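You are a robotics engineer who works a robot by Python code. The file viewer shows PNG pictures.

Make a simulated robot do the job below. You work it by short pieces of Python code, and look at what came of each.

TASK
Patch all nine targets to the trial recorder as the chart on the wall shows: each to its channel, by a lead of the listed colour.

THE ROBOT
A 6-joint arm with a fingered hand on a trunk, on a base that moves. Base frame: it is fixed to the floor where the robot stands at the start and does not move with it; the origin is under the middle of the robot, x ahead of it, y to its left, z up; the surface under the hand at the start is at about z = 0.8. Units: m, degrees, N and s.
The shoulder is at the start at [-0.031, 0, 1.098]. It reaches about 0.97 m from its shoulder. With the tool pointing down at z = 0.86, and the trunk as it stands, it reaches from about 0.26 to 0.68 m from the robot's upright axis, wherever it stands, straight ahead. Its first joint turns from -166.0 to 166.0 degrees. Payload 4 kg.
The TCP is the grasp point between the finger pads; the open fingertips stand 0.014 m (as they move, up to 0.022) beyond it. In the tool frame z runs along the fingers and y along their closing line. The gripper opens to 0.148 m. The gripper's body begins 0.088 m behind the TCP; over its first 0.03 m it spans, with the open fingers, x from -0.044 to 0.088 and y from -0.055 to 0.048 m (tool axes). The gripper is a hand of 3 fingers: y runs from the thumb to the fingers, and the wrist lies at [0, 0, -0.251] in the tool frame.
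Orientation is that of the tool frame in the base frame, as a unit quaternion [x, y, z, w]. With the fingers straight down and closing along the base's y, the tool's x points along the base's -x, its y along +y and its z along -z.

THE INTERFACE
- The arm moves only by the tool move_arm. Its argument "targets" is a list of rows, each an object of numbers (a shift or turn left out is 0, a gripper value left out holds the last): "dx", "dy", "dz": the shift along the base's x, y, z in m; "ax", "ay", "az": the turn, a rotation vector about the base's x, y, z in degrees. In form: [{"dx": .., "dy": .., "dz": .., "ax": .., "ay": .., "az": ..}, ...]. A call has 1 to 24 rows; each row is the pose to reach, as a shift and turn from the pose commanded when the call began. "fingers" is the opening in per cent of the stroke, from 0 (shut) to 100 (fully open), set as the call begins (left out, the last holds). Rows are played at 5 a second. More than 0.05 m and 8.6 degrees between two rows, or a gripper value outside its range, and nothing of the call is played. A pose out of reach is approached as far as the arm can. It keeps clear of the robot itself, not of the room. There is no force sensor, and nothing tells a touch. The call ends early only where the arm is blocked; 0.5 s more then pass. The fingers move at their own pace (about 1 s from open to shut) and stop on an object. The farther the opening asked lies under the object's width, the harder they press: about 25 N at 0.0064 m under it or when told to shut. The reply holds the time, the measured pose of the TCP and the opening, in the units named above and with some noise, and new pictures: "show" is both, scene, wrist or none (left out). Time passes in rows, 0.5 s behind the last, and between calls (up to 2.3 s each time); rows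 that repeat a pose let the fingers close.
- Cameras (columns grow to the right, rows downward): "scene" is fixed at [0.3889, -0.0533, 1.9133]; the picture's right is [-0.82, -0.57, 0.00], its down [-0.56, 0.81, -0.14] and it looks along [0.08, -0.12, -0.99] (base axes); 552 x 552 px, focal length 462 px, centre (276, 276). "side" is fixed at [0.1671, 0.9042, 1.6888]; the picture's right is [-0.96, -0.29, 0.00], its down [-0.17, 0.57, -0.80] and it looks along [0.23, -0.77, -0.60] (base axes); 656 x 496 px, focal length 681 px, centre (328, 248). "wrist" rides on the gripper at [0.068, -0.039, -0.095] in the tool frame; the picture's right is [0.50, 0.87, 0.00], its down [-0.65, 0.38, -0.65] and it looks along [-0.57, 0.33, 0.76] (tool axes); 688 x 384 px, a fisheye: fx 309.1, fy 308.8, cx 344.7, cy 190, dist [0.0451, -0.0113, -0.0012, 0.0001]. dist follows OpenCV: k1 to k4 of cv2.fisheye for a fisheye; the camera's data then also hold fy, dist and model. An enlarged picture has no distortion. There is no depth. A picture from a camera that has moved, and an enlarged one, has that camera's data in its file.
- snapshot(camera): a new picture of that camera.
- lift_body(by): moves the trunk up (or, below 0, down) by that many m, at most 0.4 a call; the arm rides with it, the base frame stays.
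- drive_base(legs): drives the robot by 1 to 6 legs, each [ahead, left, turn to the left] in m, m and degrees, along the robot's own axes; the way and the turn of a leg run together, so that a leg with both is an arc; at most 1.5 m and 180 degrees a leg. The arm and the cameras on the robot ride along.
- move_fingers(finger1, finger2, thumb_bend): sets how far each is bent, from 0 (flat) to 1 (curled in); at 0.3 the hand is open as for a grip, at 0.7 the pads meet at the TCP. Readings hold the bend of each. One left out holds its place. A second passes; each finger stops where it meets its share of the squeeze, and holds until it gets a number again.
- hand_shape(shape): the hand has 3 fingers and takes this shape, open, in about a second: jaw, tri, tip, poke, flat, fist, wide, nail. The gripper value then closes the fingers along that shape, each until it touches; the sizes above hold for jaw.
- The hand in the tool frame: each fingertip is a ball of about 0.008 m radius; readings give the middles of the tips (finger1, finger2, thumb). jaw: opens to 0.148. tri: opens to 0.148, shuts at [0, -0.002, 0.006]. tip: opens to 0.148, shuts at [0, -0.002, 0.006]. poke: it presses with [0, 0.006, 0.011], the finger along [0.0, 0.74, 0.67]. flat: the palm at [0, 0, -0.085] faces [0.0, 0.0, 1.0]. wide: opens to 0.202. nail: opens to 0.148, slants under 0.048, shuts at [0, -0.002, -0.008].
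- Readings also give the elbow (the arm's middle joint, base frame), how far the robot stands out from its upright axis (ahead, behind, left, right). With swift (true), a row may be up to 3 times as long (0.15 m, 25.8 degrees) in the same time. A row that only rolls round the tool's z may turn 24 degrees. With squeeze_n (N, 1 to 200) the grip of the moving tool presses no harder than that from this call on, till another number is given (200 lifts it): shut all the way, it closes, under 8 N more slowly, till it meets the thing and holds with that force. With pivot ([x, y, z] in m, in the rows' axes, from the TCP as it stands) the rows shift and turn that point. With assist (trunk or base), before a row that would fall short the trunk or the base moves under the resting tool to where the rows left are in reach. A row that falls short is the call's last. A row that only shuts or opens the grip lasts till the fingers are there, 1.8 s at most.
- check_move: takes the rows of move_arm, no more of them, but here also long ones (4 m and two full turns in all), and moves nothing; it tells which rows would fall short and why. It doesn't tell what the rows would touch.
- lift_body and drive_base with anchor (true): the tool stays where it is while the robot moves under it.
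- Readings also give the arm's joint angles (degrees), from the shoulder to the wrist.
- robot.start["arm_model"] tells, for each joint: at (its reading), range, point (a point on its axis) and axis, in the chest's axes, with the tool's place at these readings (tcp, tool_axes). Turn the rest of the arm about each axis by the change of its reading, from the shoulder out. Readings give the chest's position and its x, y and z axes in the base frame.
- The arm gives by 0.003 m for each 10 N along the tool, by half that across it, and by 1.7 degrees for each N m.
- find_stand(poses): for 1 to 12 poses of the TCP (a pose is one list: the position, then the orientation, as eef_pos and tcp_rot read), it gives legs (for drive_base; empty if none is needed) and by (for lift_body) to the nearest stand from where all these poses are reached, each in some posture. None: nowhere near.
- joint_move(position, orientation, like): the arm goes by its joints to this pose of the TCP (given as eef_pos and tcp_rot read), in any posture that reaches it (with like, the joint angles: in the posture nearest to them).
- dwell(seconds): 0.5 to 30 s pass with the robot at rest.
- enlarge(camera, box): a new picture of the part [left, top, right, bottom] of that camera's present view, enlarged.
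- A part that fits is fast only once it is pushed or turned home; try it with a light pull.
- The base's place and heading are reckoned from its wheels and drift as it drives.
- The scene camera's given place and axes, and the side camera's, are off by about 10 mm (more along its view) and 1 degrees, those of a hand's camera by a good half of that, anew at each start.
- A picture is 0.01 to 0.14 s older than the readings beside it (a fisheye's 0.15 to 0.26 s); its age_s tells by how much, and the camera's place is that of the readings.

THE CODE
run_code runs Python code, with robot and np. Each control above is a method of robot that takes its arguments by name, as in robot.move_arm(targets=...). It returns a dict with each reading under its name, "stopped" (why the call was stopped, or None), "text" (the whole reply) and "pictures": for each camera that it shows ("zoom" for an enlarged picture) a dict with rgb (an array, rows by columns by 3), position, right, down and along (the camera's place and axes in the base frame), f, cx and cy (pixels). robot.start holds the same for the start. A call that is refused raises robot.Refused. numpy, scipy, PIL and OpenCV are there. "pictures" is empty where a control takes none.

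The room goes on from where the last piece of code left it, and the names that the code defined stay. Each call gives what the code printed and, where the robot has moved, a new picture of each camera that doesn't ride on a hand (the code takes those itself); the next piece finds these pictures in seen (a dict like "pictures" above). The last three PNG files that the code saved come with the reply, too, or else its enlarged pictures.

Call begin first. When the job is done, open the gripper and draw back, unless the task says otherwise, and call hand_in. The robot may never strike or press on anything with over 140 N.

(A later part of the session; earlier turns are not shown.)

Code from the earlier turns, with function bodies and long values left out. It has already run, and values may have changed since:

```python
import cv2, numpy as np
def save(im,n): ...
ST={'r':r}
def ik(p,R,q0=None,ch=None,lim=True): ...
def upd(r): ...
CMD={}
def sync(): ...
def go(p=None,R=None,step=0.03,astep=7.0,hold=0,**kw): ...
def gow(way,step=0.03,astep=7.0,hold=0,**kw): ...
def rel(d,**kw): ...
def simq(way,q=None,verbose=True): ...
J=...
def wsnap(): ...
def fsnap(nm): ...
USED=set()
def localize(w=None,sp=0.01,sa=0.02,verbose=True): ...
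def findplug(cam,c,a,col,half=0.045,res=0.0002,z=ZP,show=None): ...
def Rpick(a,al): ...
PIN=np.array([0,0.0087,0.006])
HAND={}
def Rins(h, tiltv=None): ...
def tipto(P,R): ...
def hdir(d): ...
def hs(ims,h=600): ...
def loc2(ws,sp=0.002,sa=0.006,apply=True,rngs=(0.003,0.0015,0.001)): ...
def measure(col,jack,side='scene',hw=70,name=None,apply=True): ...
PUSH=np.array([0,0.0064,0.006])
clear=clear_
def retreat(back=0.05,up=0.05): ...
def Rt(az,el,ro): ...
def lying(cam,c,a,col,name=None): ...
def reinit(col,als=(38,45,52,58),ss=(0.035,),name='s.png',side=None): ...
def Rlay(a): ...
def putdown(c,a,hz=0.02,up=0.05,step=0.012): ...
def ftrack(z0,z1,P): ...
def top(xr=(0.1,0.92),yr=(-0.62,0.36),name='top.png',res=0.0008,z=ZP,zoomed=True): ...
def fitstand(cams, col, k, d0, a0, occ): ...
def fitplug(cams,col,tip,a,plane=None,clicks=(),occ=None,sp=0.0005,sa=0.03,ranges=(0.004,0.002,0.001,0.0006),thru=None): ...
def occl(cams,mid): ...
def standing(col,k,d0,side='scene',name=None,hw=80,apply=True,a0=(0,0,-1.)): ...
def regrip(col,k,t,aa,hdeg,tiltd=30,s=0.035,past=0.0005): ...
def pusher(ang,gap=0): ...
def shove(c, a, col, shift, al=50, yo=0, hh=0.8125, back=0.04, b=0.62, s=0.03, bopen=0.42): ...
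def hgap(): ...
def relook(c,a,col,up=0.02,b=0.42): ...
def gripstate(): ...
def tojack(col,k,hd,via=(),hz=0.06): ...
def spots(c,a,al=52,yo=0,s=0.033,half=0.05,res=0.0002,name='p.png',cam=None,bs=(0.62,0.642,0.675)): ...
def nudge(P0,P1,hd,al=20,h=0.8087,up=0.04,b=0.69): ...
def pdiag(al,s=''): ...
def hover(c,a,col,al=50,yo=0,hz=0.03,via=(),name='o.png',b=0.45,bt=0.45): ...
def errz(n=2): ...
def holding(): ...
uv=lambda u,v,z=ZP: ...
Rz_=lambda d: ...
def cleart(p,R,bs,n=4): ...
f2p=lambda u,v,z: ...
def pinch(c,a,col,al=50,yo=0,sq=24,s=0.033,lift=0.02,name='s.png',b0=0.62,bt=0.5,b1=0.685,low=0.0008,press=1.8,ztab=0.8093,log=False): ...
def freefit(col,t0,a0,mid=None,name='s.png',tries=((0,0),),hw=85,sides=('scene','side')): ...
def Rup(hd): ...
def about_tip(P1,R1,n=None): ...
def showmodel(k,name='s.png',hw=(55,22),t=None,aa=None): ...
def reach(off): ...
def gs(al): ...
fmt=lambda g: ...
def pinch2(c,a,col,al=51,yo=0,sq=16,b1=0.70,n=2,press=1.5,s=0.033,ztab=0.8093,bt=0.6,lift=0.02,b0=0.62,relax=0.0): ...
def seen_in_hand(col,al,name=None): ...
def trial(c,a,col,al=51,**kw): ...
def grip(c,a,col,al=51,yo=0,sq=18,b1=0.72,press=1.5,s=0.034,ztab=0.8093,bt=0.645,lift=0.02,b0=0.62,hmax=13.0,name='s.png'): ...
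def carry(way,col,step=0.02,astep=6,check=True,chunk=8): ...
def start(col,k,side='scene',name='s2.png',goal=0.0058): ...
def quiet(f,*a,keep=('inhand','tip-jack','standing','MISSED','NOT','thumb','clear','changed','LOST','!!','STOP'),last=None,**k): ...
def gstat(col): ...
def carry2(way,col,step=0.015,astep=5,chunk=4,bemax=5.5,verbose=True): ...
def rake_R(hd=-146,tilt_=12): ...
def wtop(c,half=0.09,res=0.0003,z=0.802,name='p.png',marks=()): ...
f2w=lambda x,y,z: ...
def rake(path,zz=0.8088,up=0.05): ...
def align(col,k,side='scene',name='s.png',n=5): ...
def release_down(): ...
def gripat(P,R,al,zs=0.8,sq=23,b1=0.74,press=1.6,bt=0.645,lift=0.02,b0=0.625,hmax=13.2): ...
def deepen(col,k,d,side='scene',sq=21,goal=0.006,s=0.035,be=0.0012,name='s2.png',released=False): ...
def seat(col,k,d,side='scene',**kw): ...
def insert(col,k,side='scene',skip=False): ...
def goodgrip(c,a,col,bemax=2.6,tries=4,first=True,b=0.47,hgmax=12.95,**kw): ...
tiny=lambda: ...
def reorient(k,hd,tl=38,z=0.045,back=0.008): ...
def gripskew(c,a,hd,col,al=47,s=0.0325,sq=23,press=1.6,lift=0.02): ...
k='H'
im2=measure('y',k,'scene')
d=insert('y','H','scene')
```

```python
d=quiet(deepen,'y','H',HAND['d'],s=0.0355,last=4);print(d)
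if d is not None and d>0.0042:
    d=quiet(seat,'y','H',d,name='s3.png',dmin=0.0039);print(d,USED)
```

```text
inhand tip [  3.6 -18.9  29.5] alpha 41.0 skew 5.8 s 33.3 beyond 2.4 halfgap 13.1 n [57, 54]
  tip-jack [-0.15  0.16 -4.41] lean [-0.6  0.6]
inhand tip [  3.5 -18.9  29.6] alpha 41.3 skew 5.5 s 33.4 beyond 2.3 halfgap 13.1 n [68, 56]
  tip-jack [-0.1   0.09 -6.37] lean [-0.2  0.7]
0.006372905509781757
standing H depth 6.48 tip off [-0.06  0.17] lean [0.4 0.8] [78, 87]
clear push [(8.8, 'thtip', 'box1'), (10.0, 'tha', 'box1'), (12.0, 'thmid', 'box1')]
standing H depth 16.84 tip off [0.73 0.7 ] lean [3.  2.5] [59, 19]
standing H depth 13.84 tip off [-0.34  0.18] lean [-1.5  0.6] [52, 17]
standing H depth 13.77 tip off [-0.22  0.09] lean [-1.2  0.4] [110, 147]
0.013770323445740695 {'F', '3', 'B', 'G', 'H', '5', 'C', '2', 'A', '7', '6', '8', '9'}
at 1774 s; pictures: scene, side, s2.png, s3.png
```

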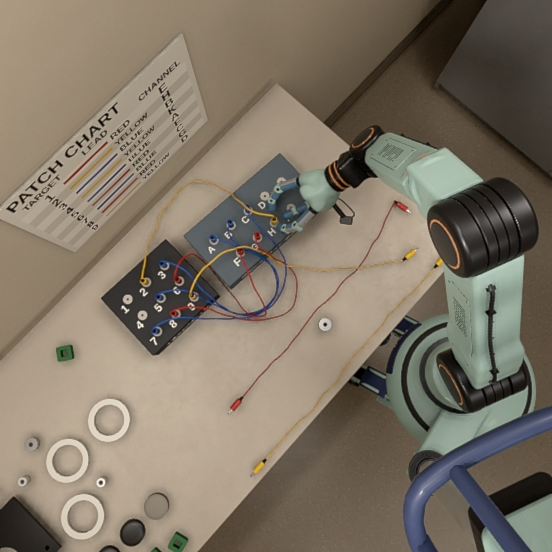

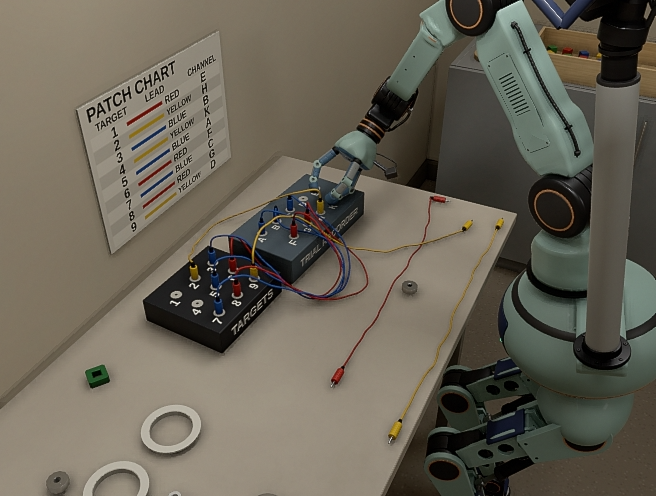

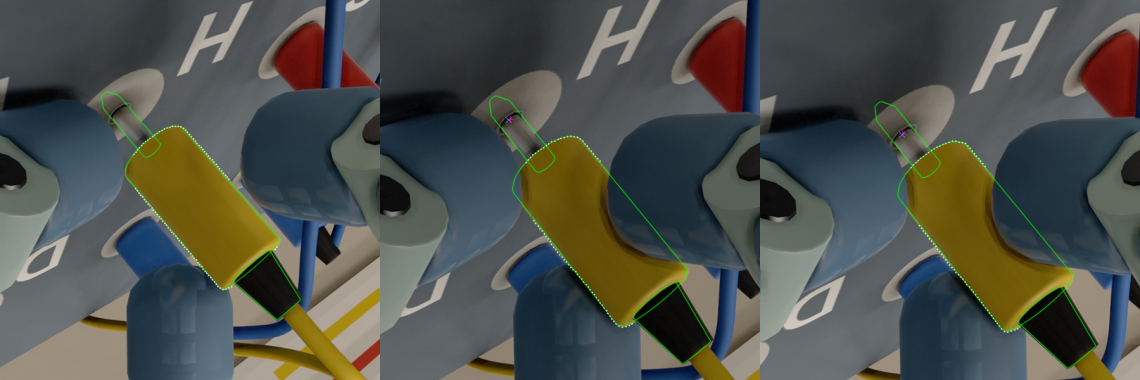

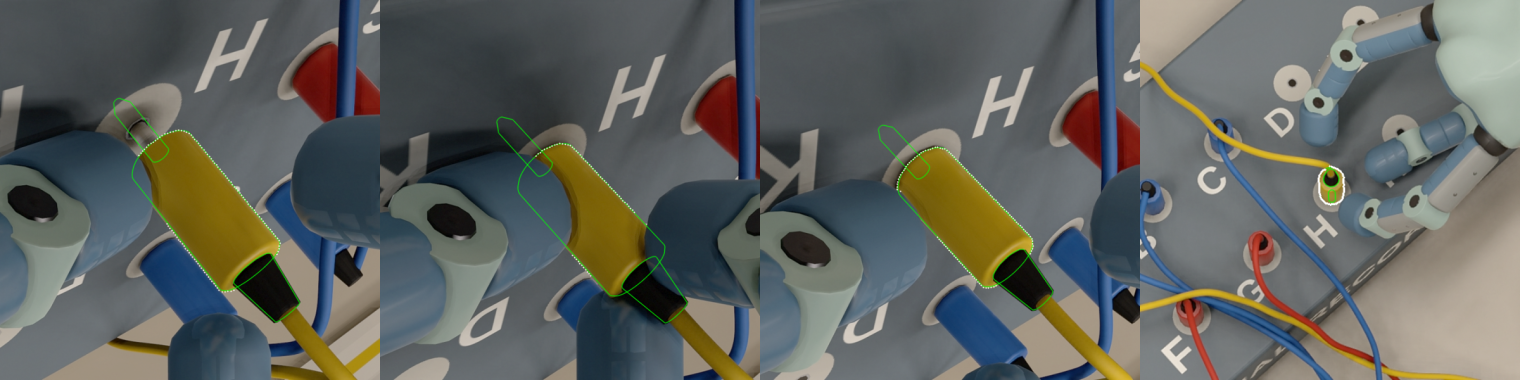

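```python
retreat(0.06,0.07)
gow([((0.50,-0.40,1.06),Rpick(hdir(-130),-10))],hold=2)
print(ST['r']['text'][:900])
upd(robot.drive_base(legs=[[-0.068,0.125,0]])); sync()
print(ST['r']['text'][:900])
go((0.53,-0.33,1.04),Rpick(hdir(-130),-10),hold=3); L=localize(); CMD['p'],CMD['R']=L[0],L[1]; loc2([wsnap()])
tiny()
```

```text
clock: 1777.4
eef_pos: [0.4999, -0.3959, 1.0616]
tcp_rot: [0.343, 0.935, 0.083, 0.031]
width: 0.028
shape: fingers
bend: [0.6, 0.6, 0.62]
fingertips: [[0.0236, 0.0131, 0.0057], [-0.0231, 0.0131, 0.0062], [0.0005, -0.0229, 0.0064]]
joint angles: [30.7, 8.2, 0.0, 91.1, 16.4, 70.4, -85.4]
elbow: [0.184, -0.2526, 1.3813]
joints allow a turn about the tool's z of: [250.0, -80.0]
trunk travel left (down, up): [-0.188, 0.129]
robot x, y, heading: [0.0772, -0.2053, -0.1]
stands out: [0.487, 0.311, 0.352, 0.283]
chest position: [0.0081, -0.2066, 1.0414]
chest axes: [[0.9831, -0.0013, -0.1831], [0.0013, 1.0, 0.0], [0.1831, -0.0002, 0.9831]]
clock: 1779.4
eef_pos: [0.4348, -0.2725, 1.062]
tcp_rot: [0.341, 0.936, 0.084, 0.032]
width: 0.028
shape: fingers
bend: [0.6, 0.6, 0.62]
fingertips: [[0.0236, 0.0131, 0.0057], [-0.0231, 0.0131, 0.0062], [0.0005, -0.0229, 0.0064]]
joint angles: [30.7, 8.2, 0.0, 91.2, 16.5, 70.4, -85.5]
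elbow: [0.1145, -0.132, 1.3807]
trunk travel left (down, up): [-0.188, 0.129]
robot x, y, heading: [0.0065, -0.0824, -0.1]
stands out: [0.487, 0.311, 0.353, 0.283]
chest position: [-0.0606, -0.0837, 1.0417]
chest axes: [[0.9831, -0.0004, -0.1831], [0.0004, 1.0, -0.0002], [0.1831, 0.0001, 0.9831]]
loc 14DEK rms 0.04 [-2.7514 -2.1868 -2.4595] [-0.2517  0.0371 -0.124 ]
loc2 123456789ABCDEGHK inl 669/669 [0.29 0.02 0.2 ] [ 0.01  0.1  -0.01]
at 1781 s; pictures: scene, side, x.png
```

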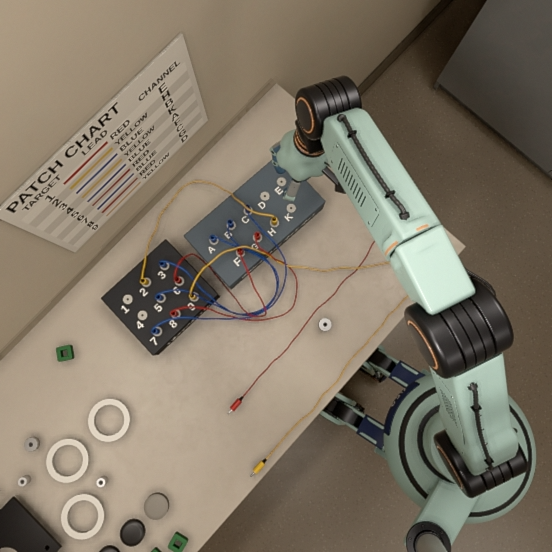

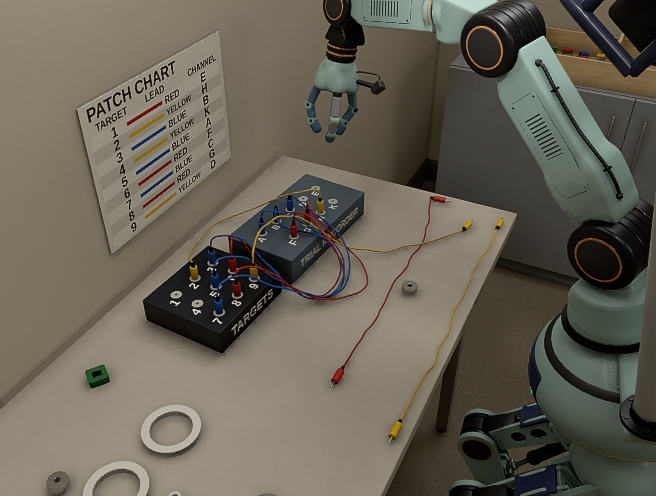

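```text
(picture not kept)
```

```python
way=[((0.52,-0.05,1.13),Rpick(hdir(-150),-10))];simq(way);gow(way,hold=2)
cam=top((0.1,0.7),(-0.6,-0.1),res=0.0005)
c,a=findplug(cam,(0.22,-0.40),hdir(-105),'y');print(c,np.degrees(np.arctan2(a[1],a[0])))
```

```text
simq worst 0.0 end [ -2.  10.  75.   5.  75. -29.] min [ -2.  10.  69.   5.  74. -77.] max [ 27.  24.  77.  15.  76. -29.]
plug [ 0.2226 -0.4028  0.807 ] dir -108.6 area 377
[ 0.2226 -0.4028  0.807 ] -108.64929548365997
at 1784 s; pictures: scene, side, top.png
```

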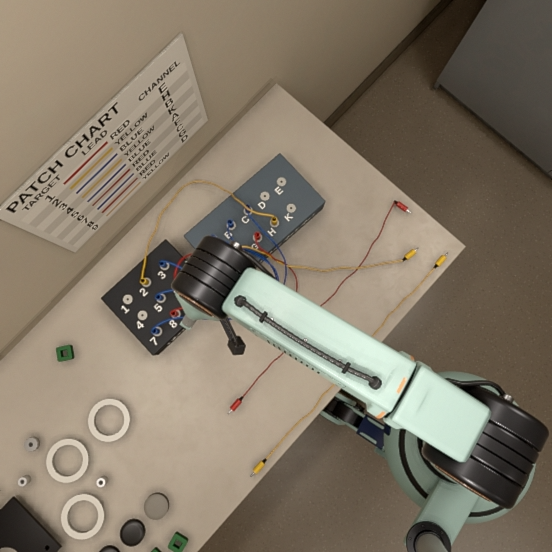

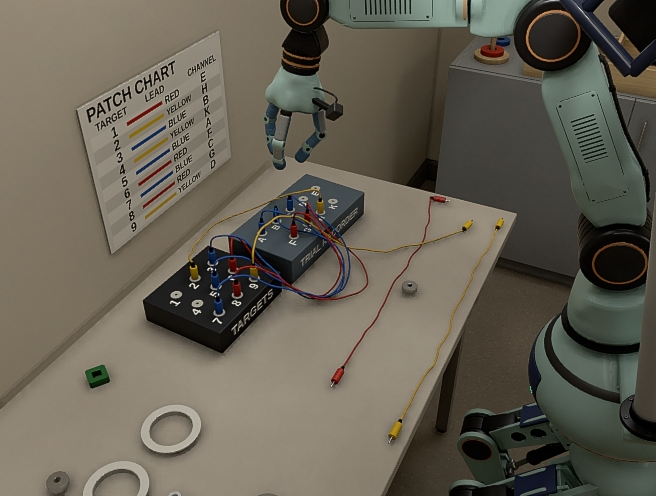

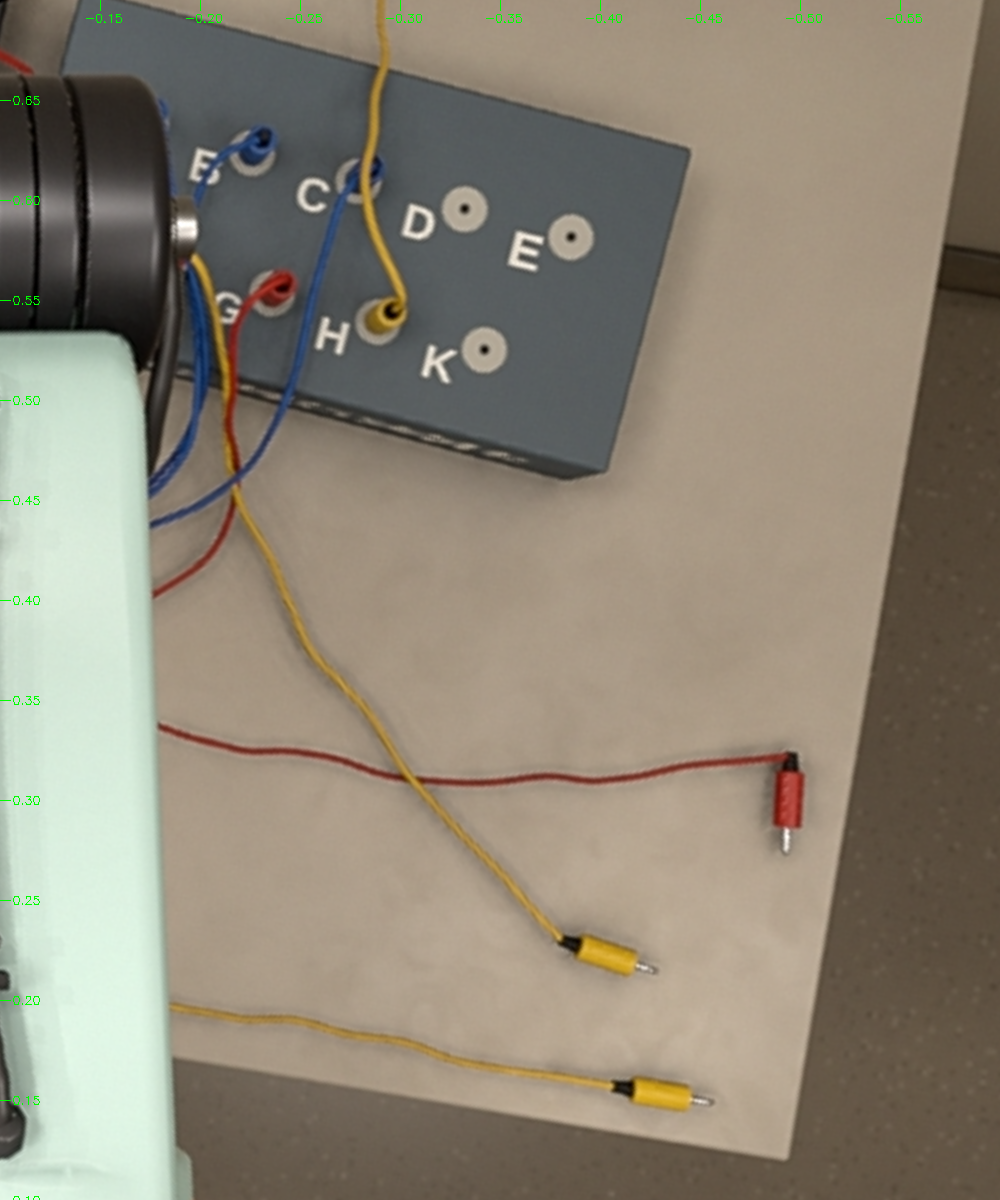

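```python
cY1,aY1=c.copy(),a.copy()
c,a=findplug(cam,(0.153,-0.43),hdir(-98),'y')
c,a=hover(c,a,'y',al=51,hz=0.04,b=0.45,name='o.png',via=[((0.33,-0.36,1.06),Rpick(hdir(-120),15))])
print(c,np.degrees(np.arctan2(a[1],a[0])))
spots(c,a,51,0,half=0.06,res=0.0003);
```

```text
plug [ 0.1532 -0.4299  0.807 ] dir -99.6 area 381
simq worst 10.6 end [  33.   26.  147. -115.   46.    4.] min [   2.   -2.   79. -115.   37.  -89.] max [ 35.  26. 147.   4.  77.   4.]
clear way (168.3, 'f2tip', 'neckH') down [(142.6, 'wr3', 'gear'), (170.3, 'wr2', 'gear'), (182.1, 'wr1', 'gear')]
Traceback (most recent call last):
  File "code204", line 3, in <module>
    c,a=hover(c,a,'y',al=51,hz=0.04,b=0.45,name='o.png',via=[((0.33,-0.36,1.06),Rpick(hdir(-120),15))])
        ~~~~~^^^^^^^^^^^^^^^^^^^^^^^^^^^^^^^^^^^^^^^^^^^^^^^^^^^^^^^^^^^^^^^^^^^^^^^^^^^^^^^^^^^^^^^^^^
  File "code109", line 13, in hover
    if wv>1: raise RuntimeError('unreachable')
             ^^^^^^^^^^^^^^^^^^^^^^^^^^^^^^^^^
RuntimeError: unreachable
at 1784 s; pictures: none, as the robot has not moved
```

```python
upd(robot.drive_base(legs=[[-0.03,0.02,0]])); sync()
go((0.50,-0.30,1.04),Rpick(hdir(-135),-10),hold=3); L=localize(); CMD['p'],CMD['R']=L[0],L[1]; loc2([wsnap()])
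print(ST['r']['robot x, y, heading'] if 'robot x, y, heading' in ST['r'] else '')
c,a=hover(c,a,'y',al=51,hz=0.04,b=0.45,name='o.png',via=[((0.33,-0.36,1.06),Rpick(hdir(-120),15))])
print(c,np.degrees(np.arctan2(a[1],a[0])))
spots(c,a,51,0,half=0.06,res=0.0003);
```

```text
loc 14DK rms 0.03 [-1.0252 -1.8407 -0.1331] [ 0.0496 -0.2634 -0.1548]
loc2 123456789ABCDFGHK inl 582/582 [ 0.15 -0.1  -0.02] [0.04 0.02 0.02]
[-0.0225, -0.0632, -0.2]
simq worst 0.0 end [  33.   27.  143. -114.   45.    1.] min [  30.    3.   72. -114.   37.  -89.] max [ 35.  27. 143.  11.  75.   1.]
clear way (119.2, 'f2tip', 'neckH') down [(142.6, 'wr3', 'gear'), (170.3, 'wr2', 'gear'), (182.1, 'wr1', 'gear')]
plug [ 0.1531 -0.4317  0.807 ] dir -98.7 area 452
  fit [ 0.1533 -0.4296  0.8077] dir -98.9 pitch -0.7 [140]
[ 0.1536 -0.43    0.807 ] -98.88069316428017
at 1793 s; pictures: scene, side, o.png, p.png
```

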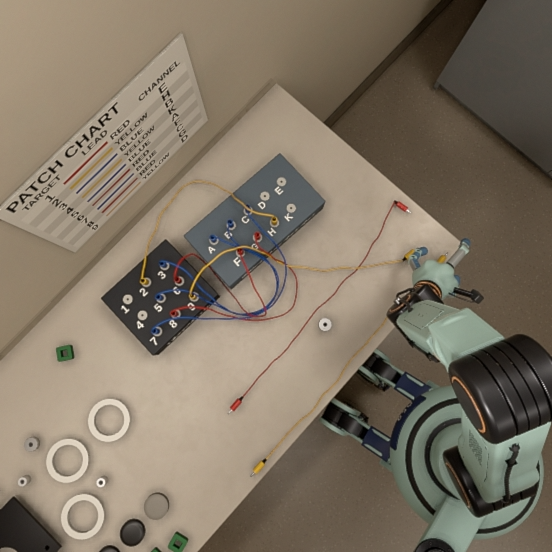

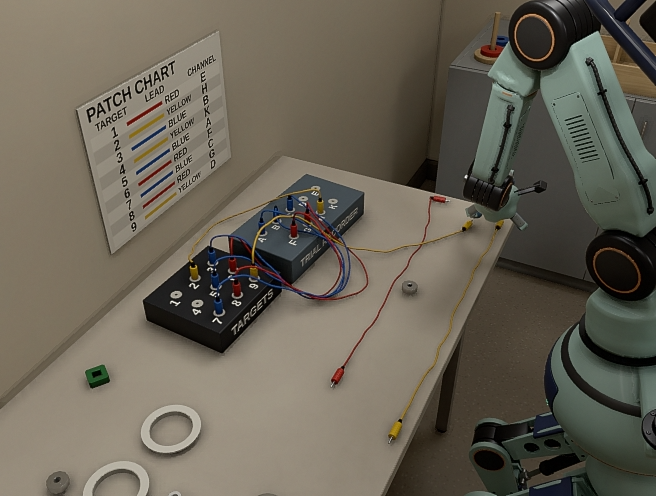

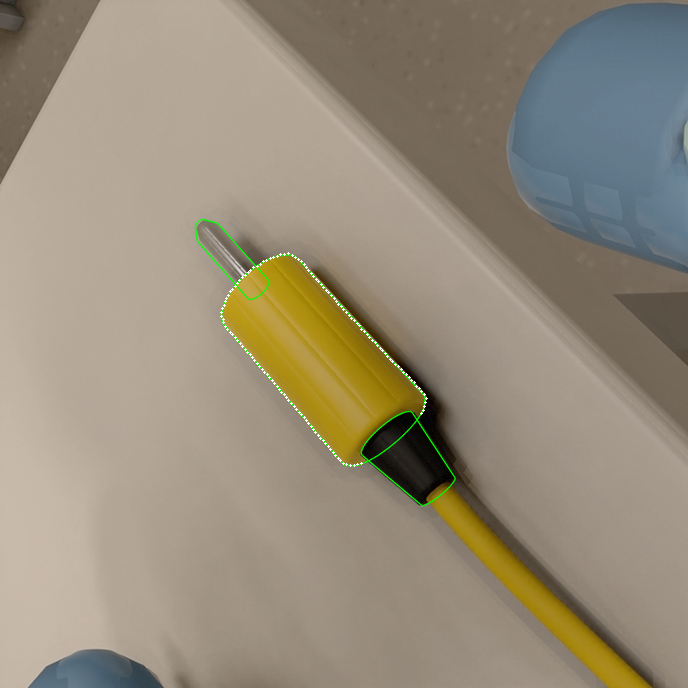

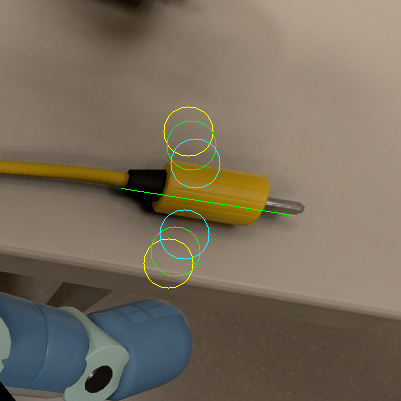

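```python
ok,c,a=goodgrip(c,a,'y',tries=1,hmax=13.0,press=1.7,sq=22);print(ok,gstat('y'))
```

```text
down2.2  x 17.1 -15.6 u -0.5 -1.0 f -0.7 -1.2 hg 16.4
  sq       x 12.9 -12.1 u  1.8  3.2 f  2.4  3.8 hg 12.5
  up       x 14.0 -12.1 u  1.6  3.2 f  2.3  3.8 hg 13.1
   inhand tip [  1.8 -14.   34.8] alpha 51.9 skew 0.8 s 33.7 beyond 2.4 halfgap 13.0 n [87]
False {'al': np.float64(52.162650673828125), 'sk': np.float64(0.6003989532593625), 's': np.float64(33.70480530793922), 'be': np.float64(2.363021845139123), 'n': 83}
at 1804 s; pictures: scene, side, 2698_zoom.png, 2699_zoom.png, 2700_zoom.png
```

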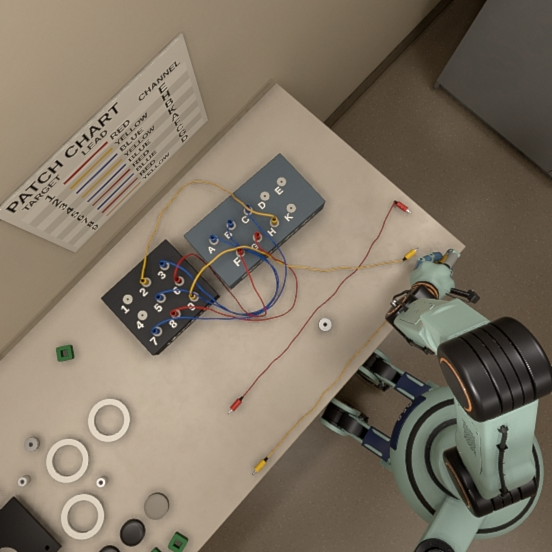

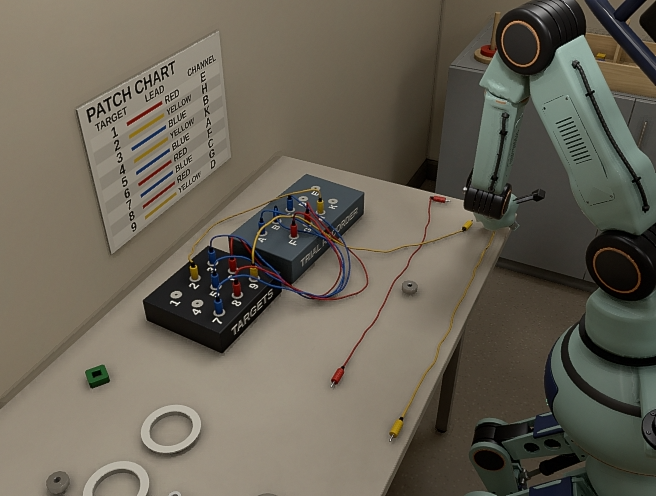

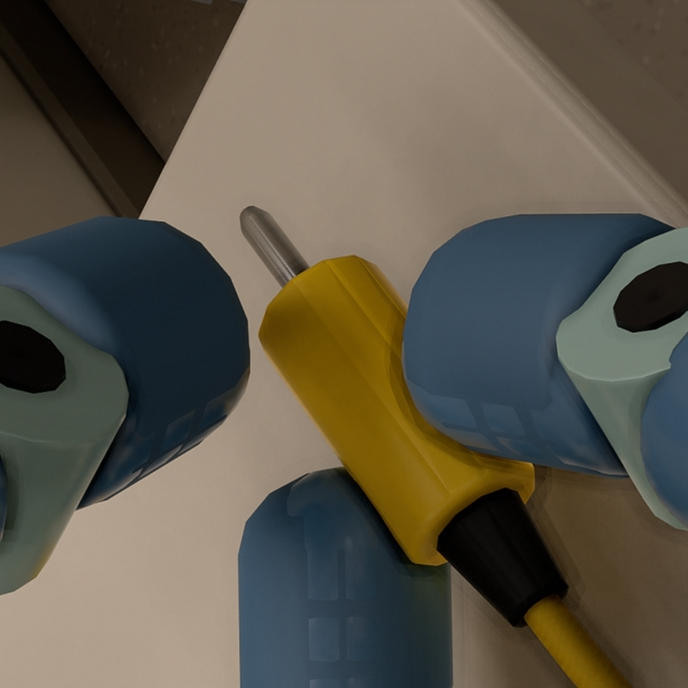

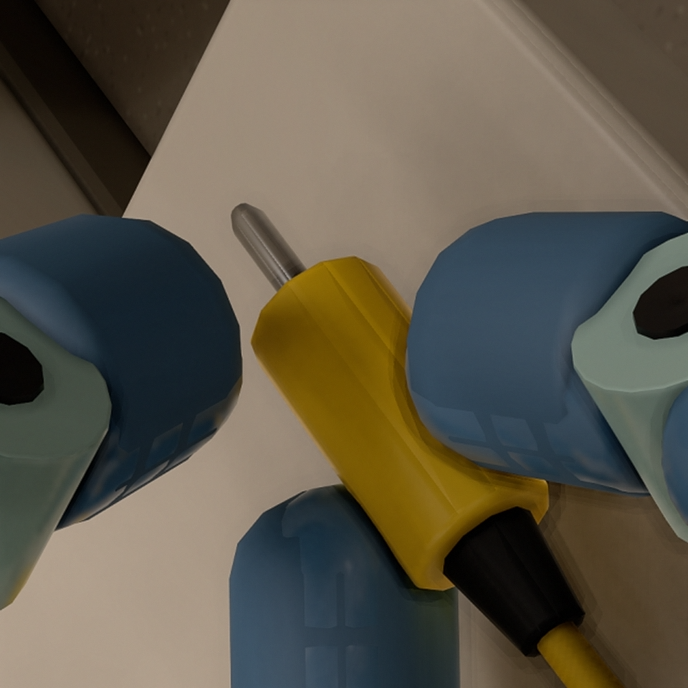

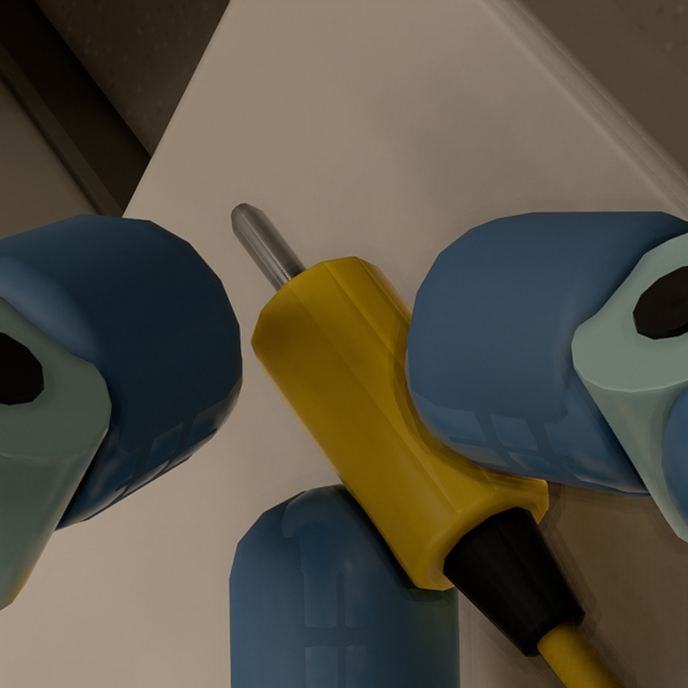

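```python
p,R=HAND['pick'];HAND['pick']=(p+[0.012,0.0,0],R);rel((0.012,0,0),step=0.006,hold=1);print(fmt(gs(50)))
release_down();c=c+[0.012,0,0]
ok,c,a=goodgrip(c,a,'y',tries=2,first=False,hmax=13.0,press=1.7,sq=22);print(ok,gstat('y'),c);tiny()
```

```text
x 14.0 -12.1 u  1.6  3.2 f  2.3  3.8 hg 13.1
  fit [ 0.1642 -0.4324  0.8076] dir -98.2 pitch -0.1 [140]
  down2.8  x 15.7 -17.6 u -0.9 -0.8 f -0.6 -1.1 hg 16.7
  sq       x 13.3 -12.1 u  2.1  2.2 f  1.3  1.0 hg 12.7
  up       x 13.3 -12.1 u  2.1  2.2 f  1.3  1.0 hg 12.7
   inhand tip [ -0.1 -13.4  34.5] alpha 51.8 skew -1.4 s 35.0 beyond 2.4 halfgap 12.7 n [79]
True {'al': np.float64(51.881759484486956), 'sk': np.float64(-1.5742898823113851), 's': np.float64(35.044187861802044), 'be': np.float64(2.4521476970335736), 'n': 79} [ 0.1644 -0.4327  0.807 ]
at 1820 s; pictures: scene, side, o.png, x.png
```

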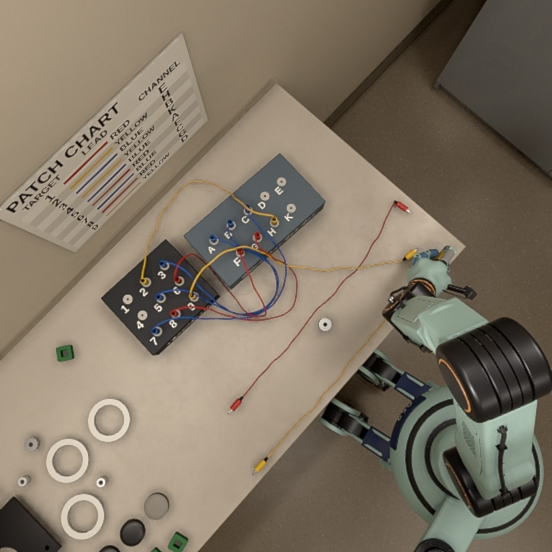

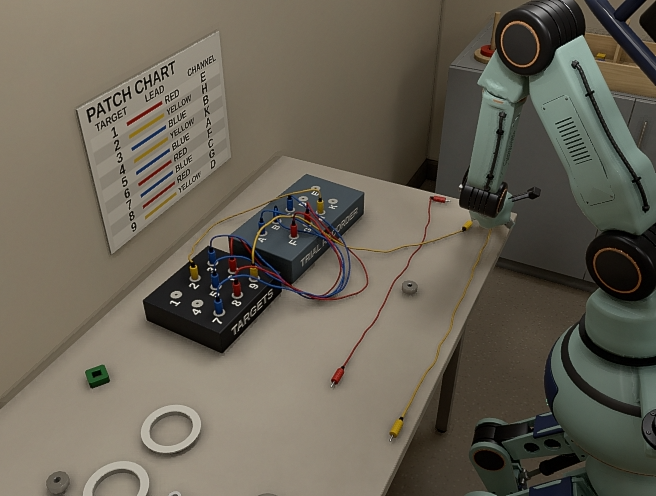

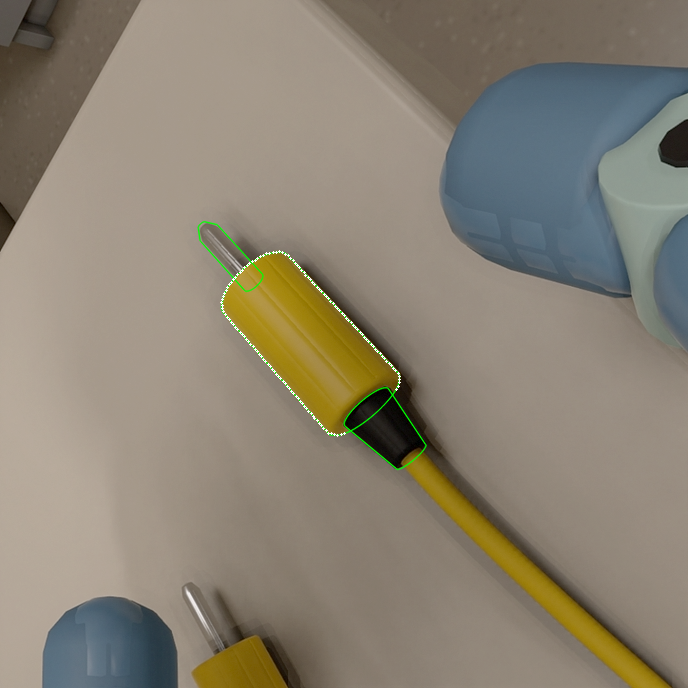

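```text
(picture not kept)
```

```python
k='K';R=Rins(hdir(-130))
way=[((0.205,-0.395,0.93),Rpick(hdir(-100),38)),((0.23,-0.33,1.06),Rpick(hdir(-105),15)),((0.255,-0.265,1.16),Rpick(hdir(-115),-5)),((0.38,-0.25,1.16),Rpick(hdir(-125),-22))]
simq(way+[((0.48,-0.28,1.07),R),(tipto(J[k]+[0,0,0.016],R),R)])
ok=carry2(way[:3],'y',chunk=6);print(ok)
if ok:
    s1=fsnap('side')['rgb']
    save(s1,'s.png')
```

```text
simq worst 0.0 end [  41.   39.   76.   50.   68. -112.] min [  34.  -10.   76.  -99.   33. -112.] max [ 44.  39. 140.  50.  86. -20.]
min clear (180.5, 'wr3', 'gear')
   [ 0.2  -0.4   0.92] al 50 sk -1 s 35.2 be 2.8 n 77 x 13.3 -12.1 u  2.0  2.2 f  1.3  1.1 hg 12.7
   [ 0.22 -0.36  1.  ] al 48 sk -1 s 35.1 be 2.7 n 74 x 13.3 -12.1 u  2.0  2.2 f  1.3  1.1 hg 12.7
   [ 0.23 -0.32  1.07] al 45 sk -1 s 35.0 be 2.8 n 72 x 13.3 -12.1 u  2.0  2.2 f  1.3  1.1 hg 12.7
   [ 0.25 -0.28  1.14] al 43 sk -0 s 35.0 be 3.0 n 80 x 13.3 -12.1 u  2.0  2.2 f  1.3  1.1 hg 12.7
   [ 0.26 -0.26  1.16] al 43 sk 0 s 35.0 be 3.0 n 71 x 13.3 -12.1 u  2.0  2.2 f  1.3  1.1 hg 12.7
True
at 1830 s; pictures: scene, side, s.png
```

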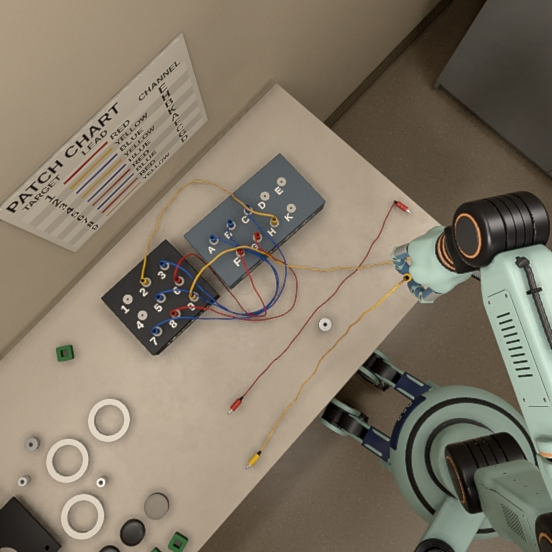

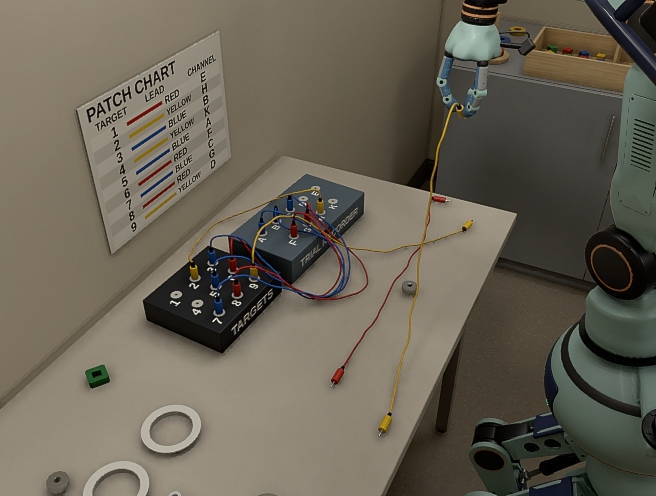

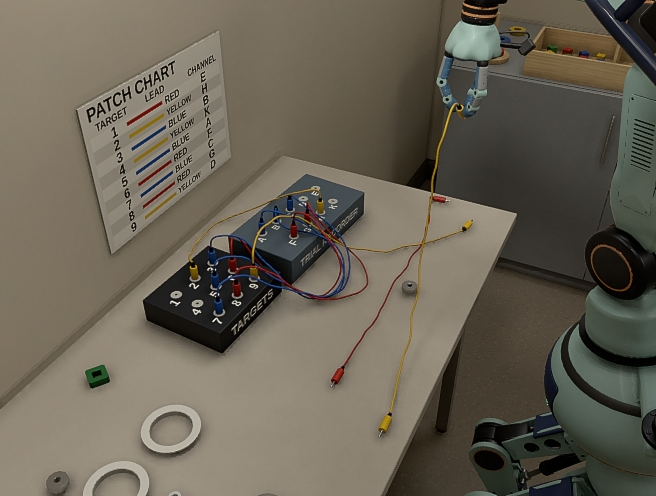

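```python
k='K';R=Rins(hdir(-130))
way=[((0.39,-0.25,1.16),Rpick(hdir(-125),-22)),((0.49,-0.285,1.07),R),(tipto(J[k]+[0,-0.005,0.07],R),R),(tipto(J[k]+[0,0,0.016],R),R)]
ok=carry2(way,'y',chunk=6);print(ok)
if ok: im=measure('y',k,'scene',name='s.png')
```

```text
min clear (23.8, 'thtip', 'box1')
   [ 0.34 -0.26  1.16] al 42 sk -0 s 35.2 be 3.4 n 77 x 13.3 -12.1 u  2.0  2.2 f  1.3  1.1 hg 12.7
   [ 0.41 -0.26  1.14] al 41 sk -0 s 35.1 be 3.1 n 58 x 13.3 -12.1 u  2.0  2.2 f  1.3  1.1 hg 12.7
   [ 0.47 -0.28  1.09] al 40 sk -0 s 34.9 be 3.2 n 71 x 13.3 -12.1 u  2.0  2.2 f  1.3  1.1 hg 12.7
   [ 0.5  -0.31  1.02] al 41 sk -0 s 34.9 be 3.2 n 70 x 13.3 -12.1 u  2.0  2.2 f  1.3  1.1 hg 12.7
   [ 0.51 -0.34  0.94] al 43 sk -0 s 35.1 be 3.1 n 60 x 13.3 -12.1 u  2.0  2.2 f  1.3  1.1 hg 12.7
   [ 0.51 -0.34  0.91] al 43 sk -0 s 35.1 be 3.1 n 63 x 13.3 -12.1 u  2.0  2.2 f  1.3  1.1 hg 12.7
True
loc2 9BCFGHKCK inl 277/288 [-0.03 -1.25 -1.3 ] [0.26 0.19 0.2 ]
inhand tip [ -0.3 -16.4  33.3] alpha 45.0 skew -0.6 s 35.7 beyond 3.6 halfgap 12.7 n [59, 59]
  tip-jack [ 1.81 -0.11 14.24] lean [1.8 1.5]
at 1844 s; pictures: scene, side, s.png
```

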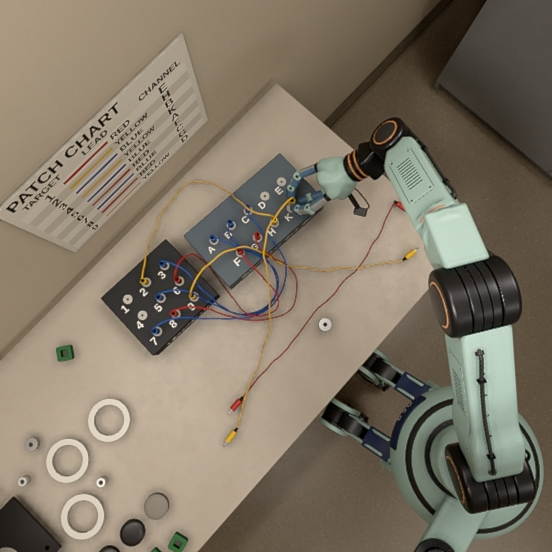

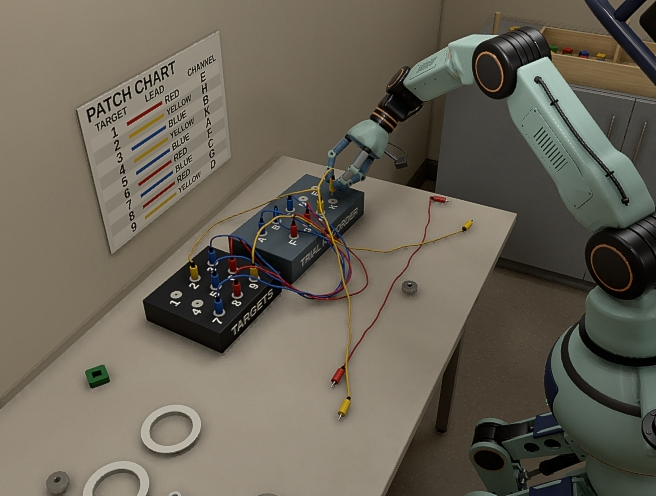

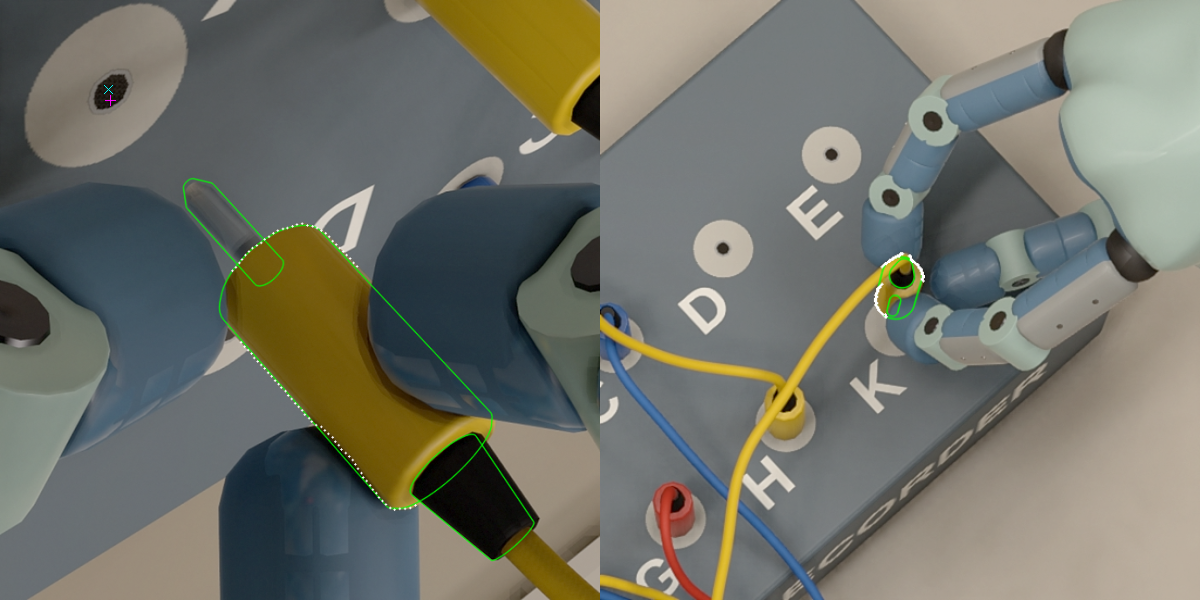

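```python
d=insert('y','K','scene');print(d,USED)
```

```text
inhand tip [ -0.3 -16.4  33.3] alpha 45.0 skew -0.7 s 35.6 beyond 3.6 halfgap 12.7 n [58, 58]
  tip-jack [ 1.82 -0.09 14.24] lean [1.9 1.5]
inhand tip [ -0.5 -16.   33.7] alpha 45.7 skew -1.6 s 35.7 beyond 3.7 halfgap 12.7 n [50, 58]
  tip-jack [-0.27  0.16  3.1 ] lean [ 1.3 -0.5]
  averaged tip-jack [-0.6   0.26  3.02] lean [ 0.2 -0.1]
inhand tip [ -0.6 -14.5  32.6] alpha 44.5 skew -1.2 s 33.9 beyond 3.8 halfgap 12.8 n [56, 61]
  tip-jack [ 0.31 -0.25 -4.67] lean [ 0.3 -1.2]
inhand tip [ -0.9 -12.7  31.1] alpha 40.0 skew -1.1 s 31.2 beyond 7.2 halfgap 12.2 n [53, 73]
  tip-jack [ 0.46 -0.38 -4.8 ] lean [-2.7 -4.6]
standing K depth 4.56 tip off [-0.08 -0.04] lean [-2.3 -2.8] [78, 85]
clear push [(10.1, 'thtip', 'box1'), (12.2, 'tha', 'box1'), (15.7, 'thdist', 'box1')]
standing K depth 12.52 tip off [-0.41  0.  ] lean [-1.8 -0.4] [51, 2]
standing K depth 13.86 tip off [0.29 0.32] lean [1.2 0.8] [47, 6]
standing K depth 13.72 tip off [0.27 0.05] lean [1.2 1. ] [83, 93]
0.013720827357725285 {'F', '3', 'B', 'G', 'H', '5', 'C', 'K', '2', 'A', '7', '6', '8', '9'}
at 1873 s; pictures: scene, side, s3.png
```

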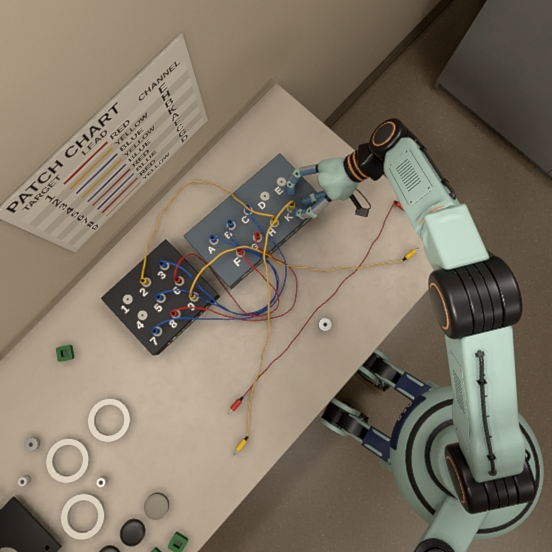

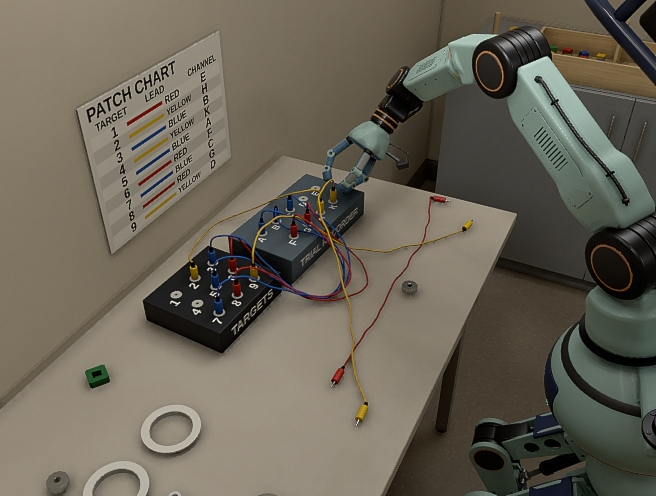

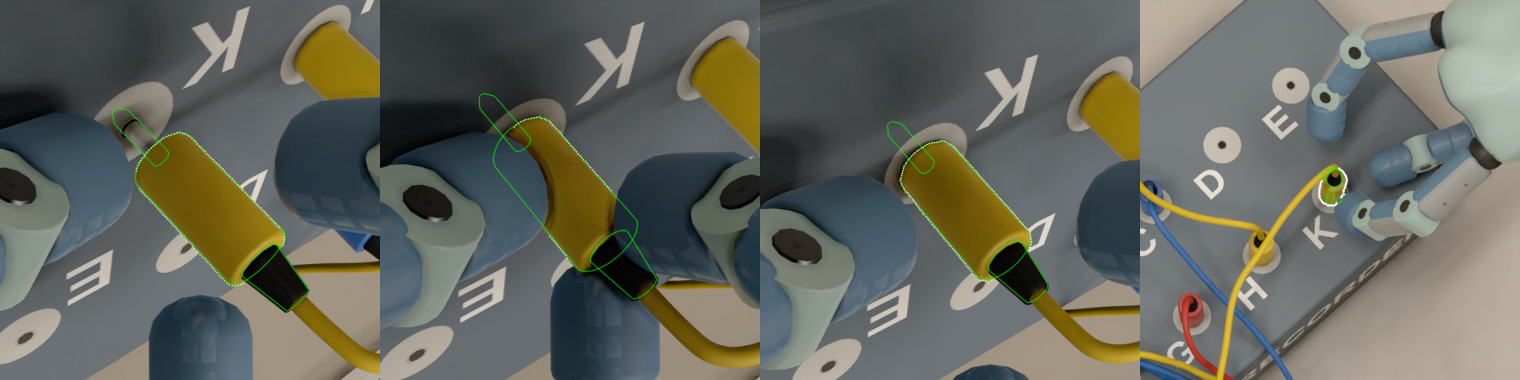

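```python
retreat(0.06,0.07)
for hd in (-100,-105,-110,-115,-120):
    R=Rpick(hdir(hd),-45);p=J['D']+[0,0,0.034]-R@PIN
    print(hd,ik(p,R)[1].round(1),ik(p+[0,0,0.1],R)[1].round(1),clear(p,R,0.66,0.645,n=4))
c,a=hover(cY1,aY1,'y',al=51,hz=0.04,b=0.45,name='o.png',via=[((0.36,-0.40,1.02),Rpick(hdir(-118),5))])
print(c,np.degrees(np.arctan2(a[1],a[0])))
spots(c,a,51,0,half=0.06,res=0.0003);
```

```text
-100 21.0 29.6 [(6.1, 'thtip', 'box1'), (8.0, 'tha', 'box1'), (11.5, 'thdist', 'box1'), (12.9, 'thmid', 'box1')]
-105 10.1 18.6 [(6.1, 'thtip', 'box1'), (8.0, 'tha', 'box1'), (11.5, 'thdist', 'box1'), (12.9, 'thmid', 'box1')]
-110 0.0 7.5 [(6.1, 'thtip', 'box1'), (8.0, 'tha', 'box1'), (11.5, 'thdist', 'box1'), (12.9, 'thmid', 'box1')]
-115 0.0 0.0 [(6.1, 'thtip', 'box1'), (8.0, 'tha', 'box1'), (11.5, 'thdist', 'box1'), (12.9, 'thmid', 'box1')]
-120 0.0 0.0 [(6.1, 'thtip', 'box1'), (8.0, 'tha', 'box1'), (11.5, 'thdist', 'box1'), (12.9, 'thmid', 'box1')]
simq worst 0.0 end [ 23.  29. 129. -82.  47. -17.] min [  23.   11.   73.  -82.   46. -116.] max [ 49.  34. 129.  45.  78. -17.]
clear way (83.6, 'thtip', 'box1') down [(102.1, 'wr3', 'gear'), (120.5, 'wr2', 'gear'), (129.0, 'wr1', 'gear')]
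plug [ 0.221  -0.4054  0.807 ] dir -108.2 area 431
  fit [ 0.2213 -0.4034  0.8074] dir -108.1 pitch -0.2 [140]
[ 0.2215 -0.4036  0.807 ] -108.12660048416605
at 1881 s; pictures: scene, side, o.png, p.png
```

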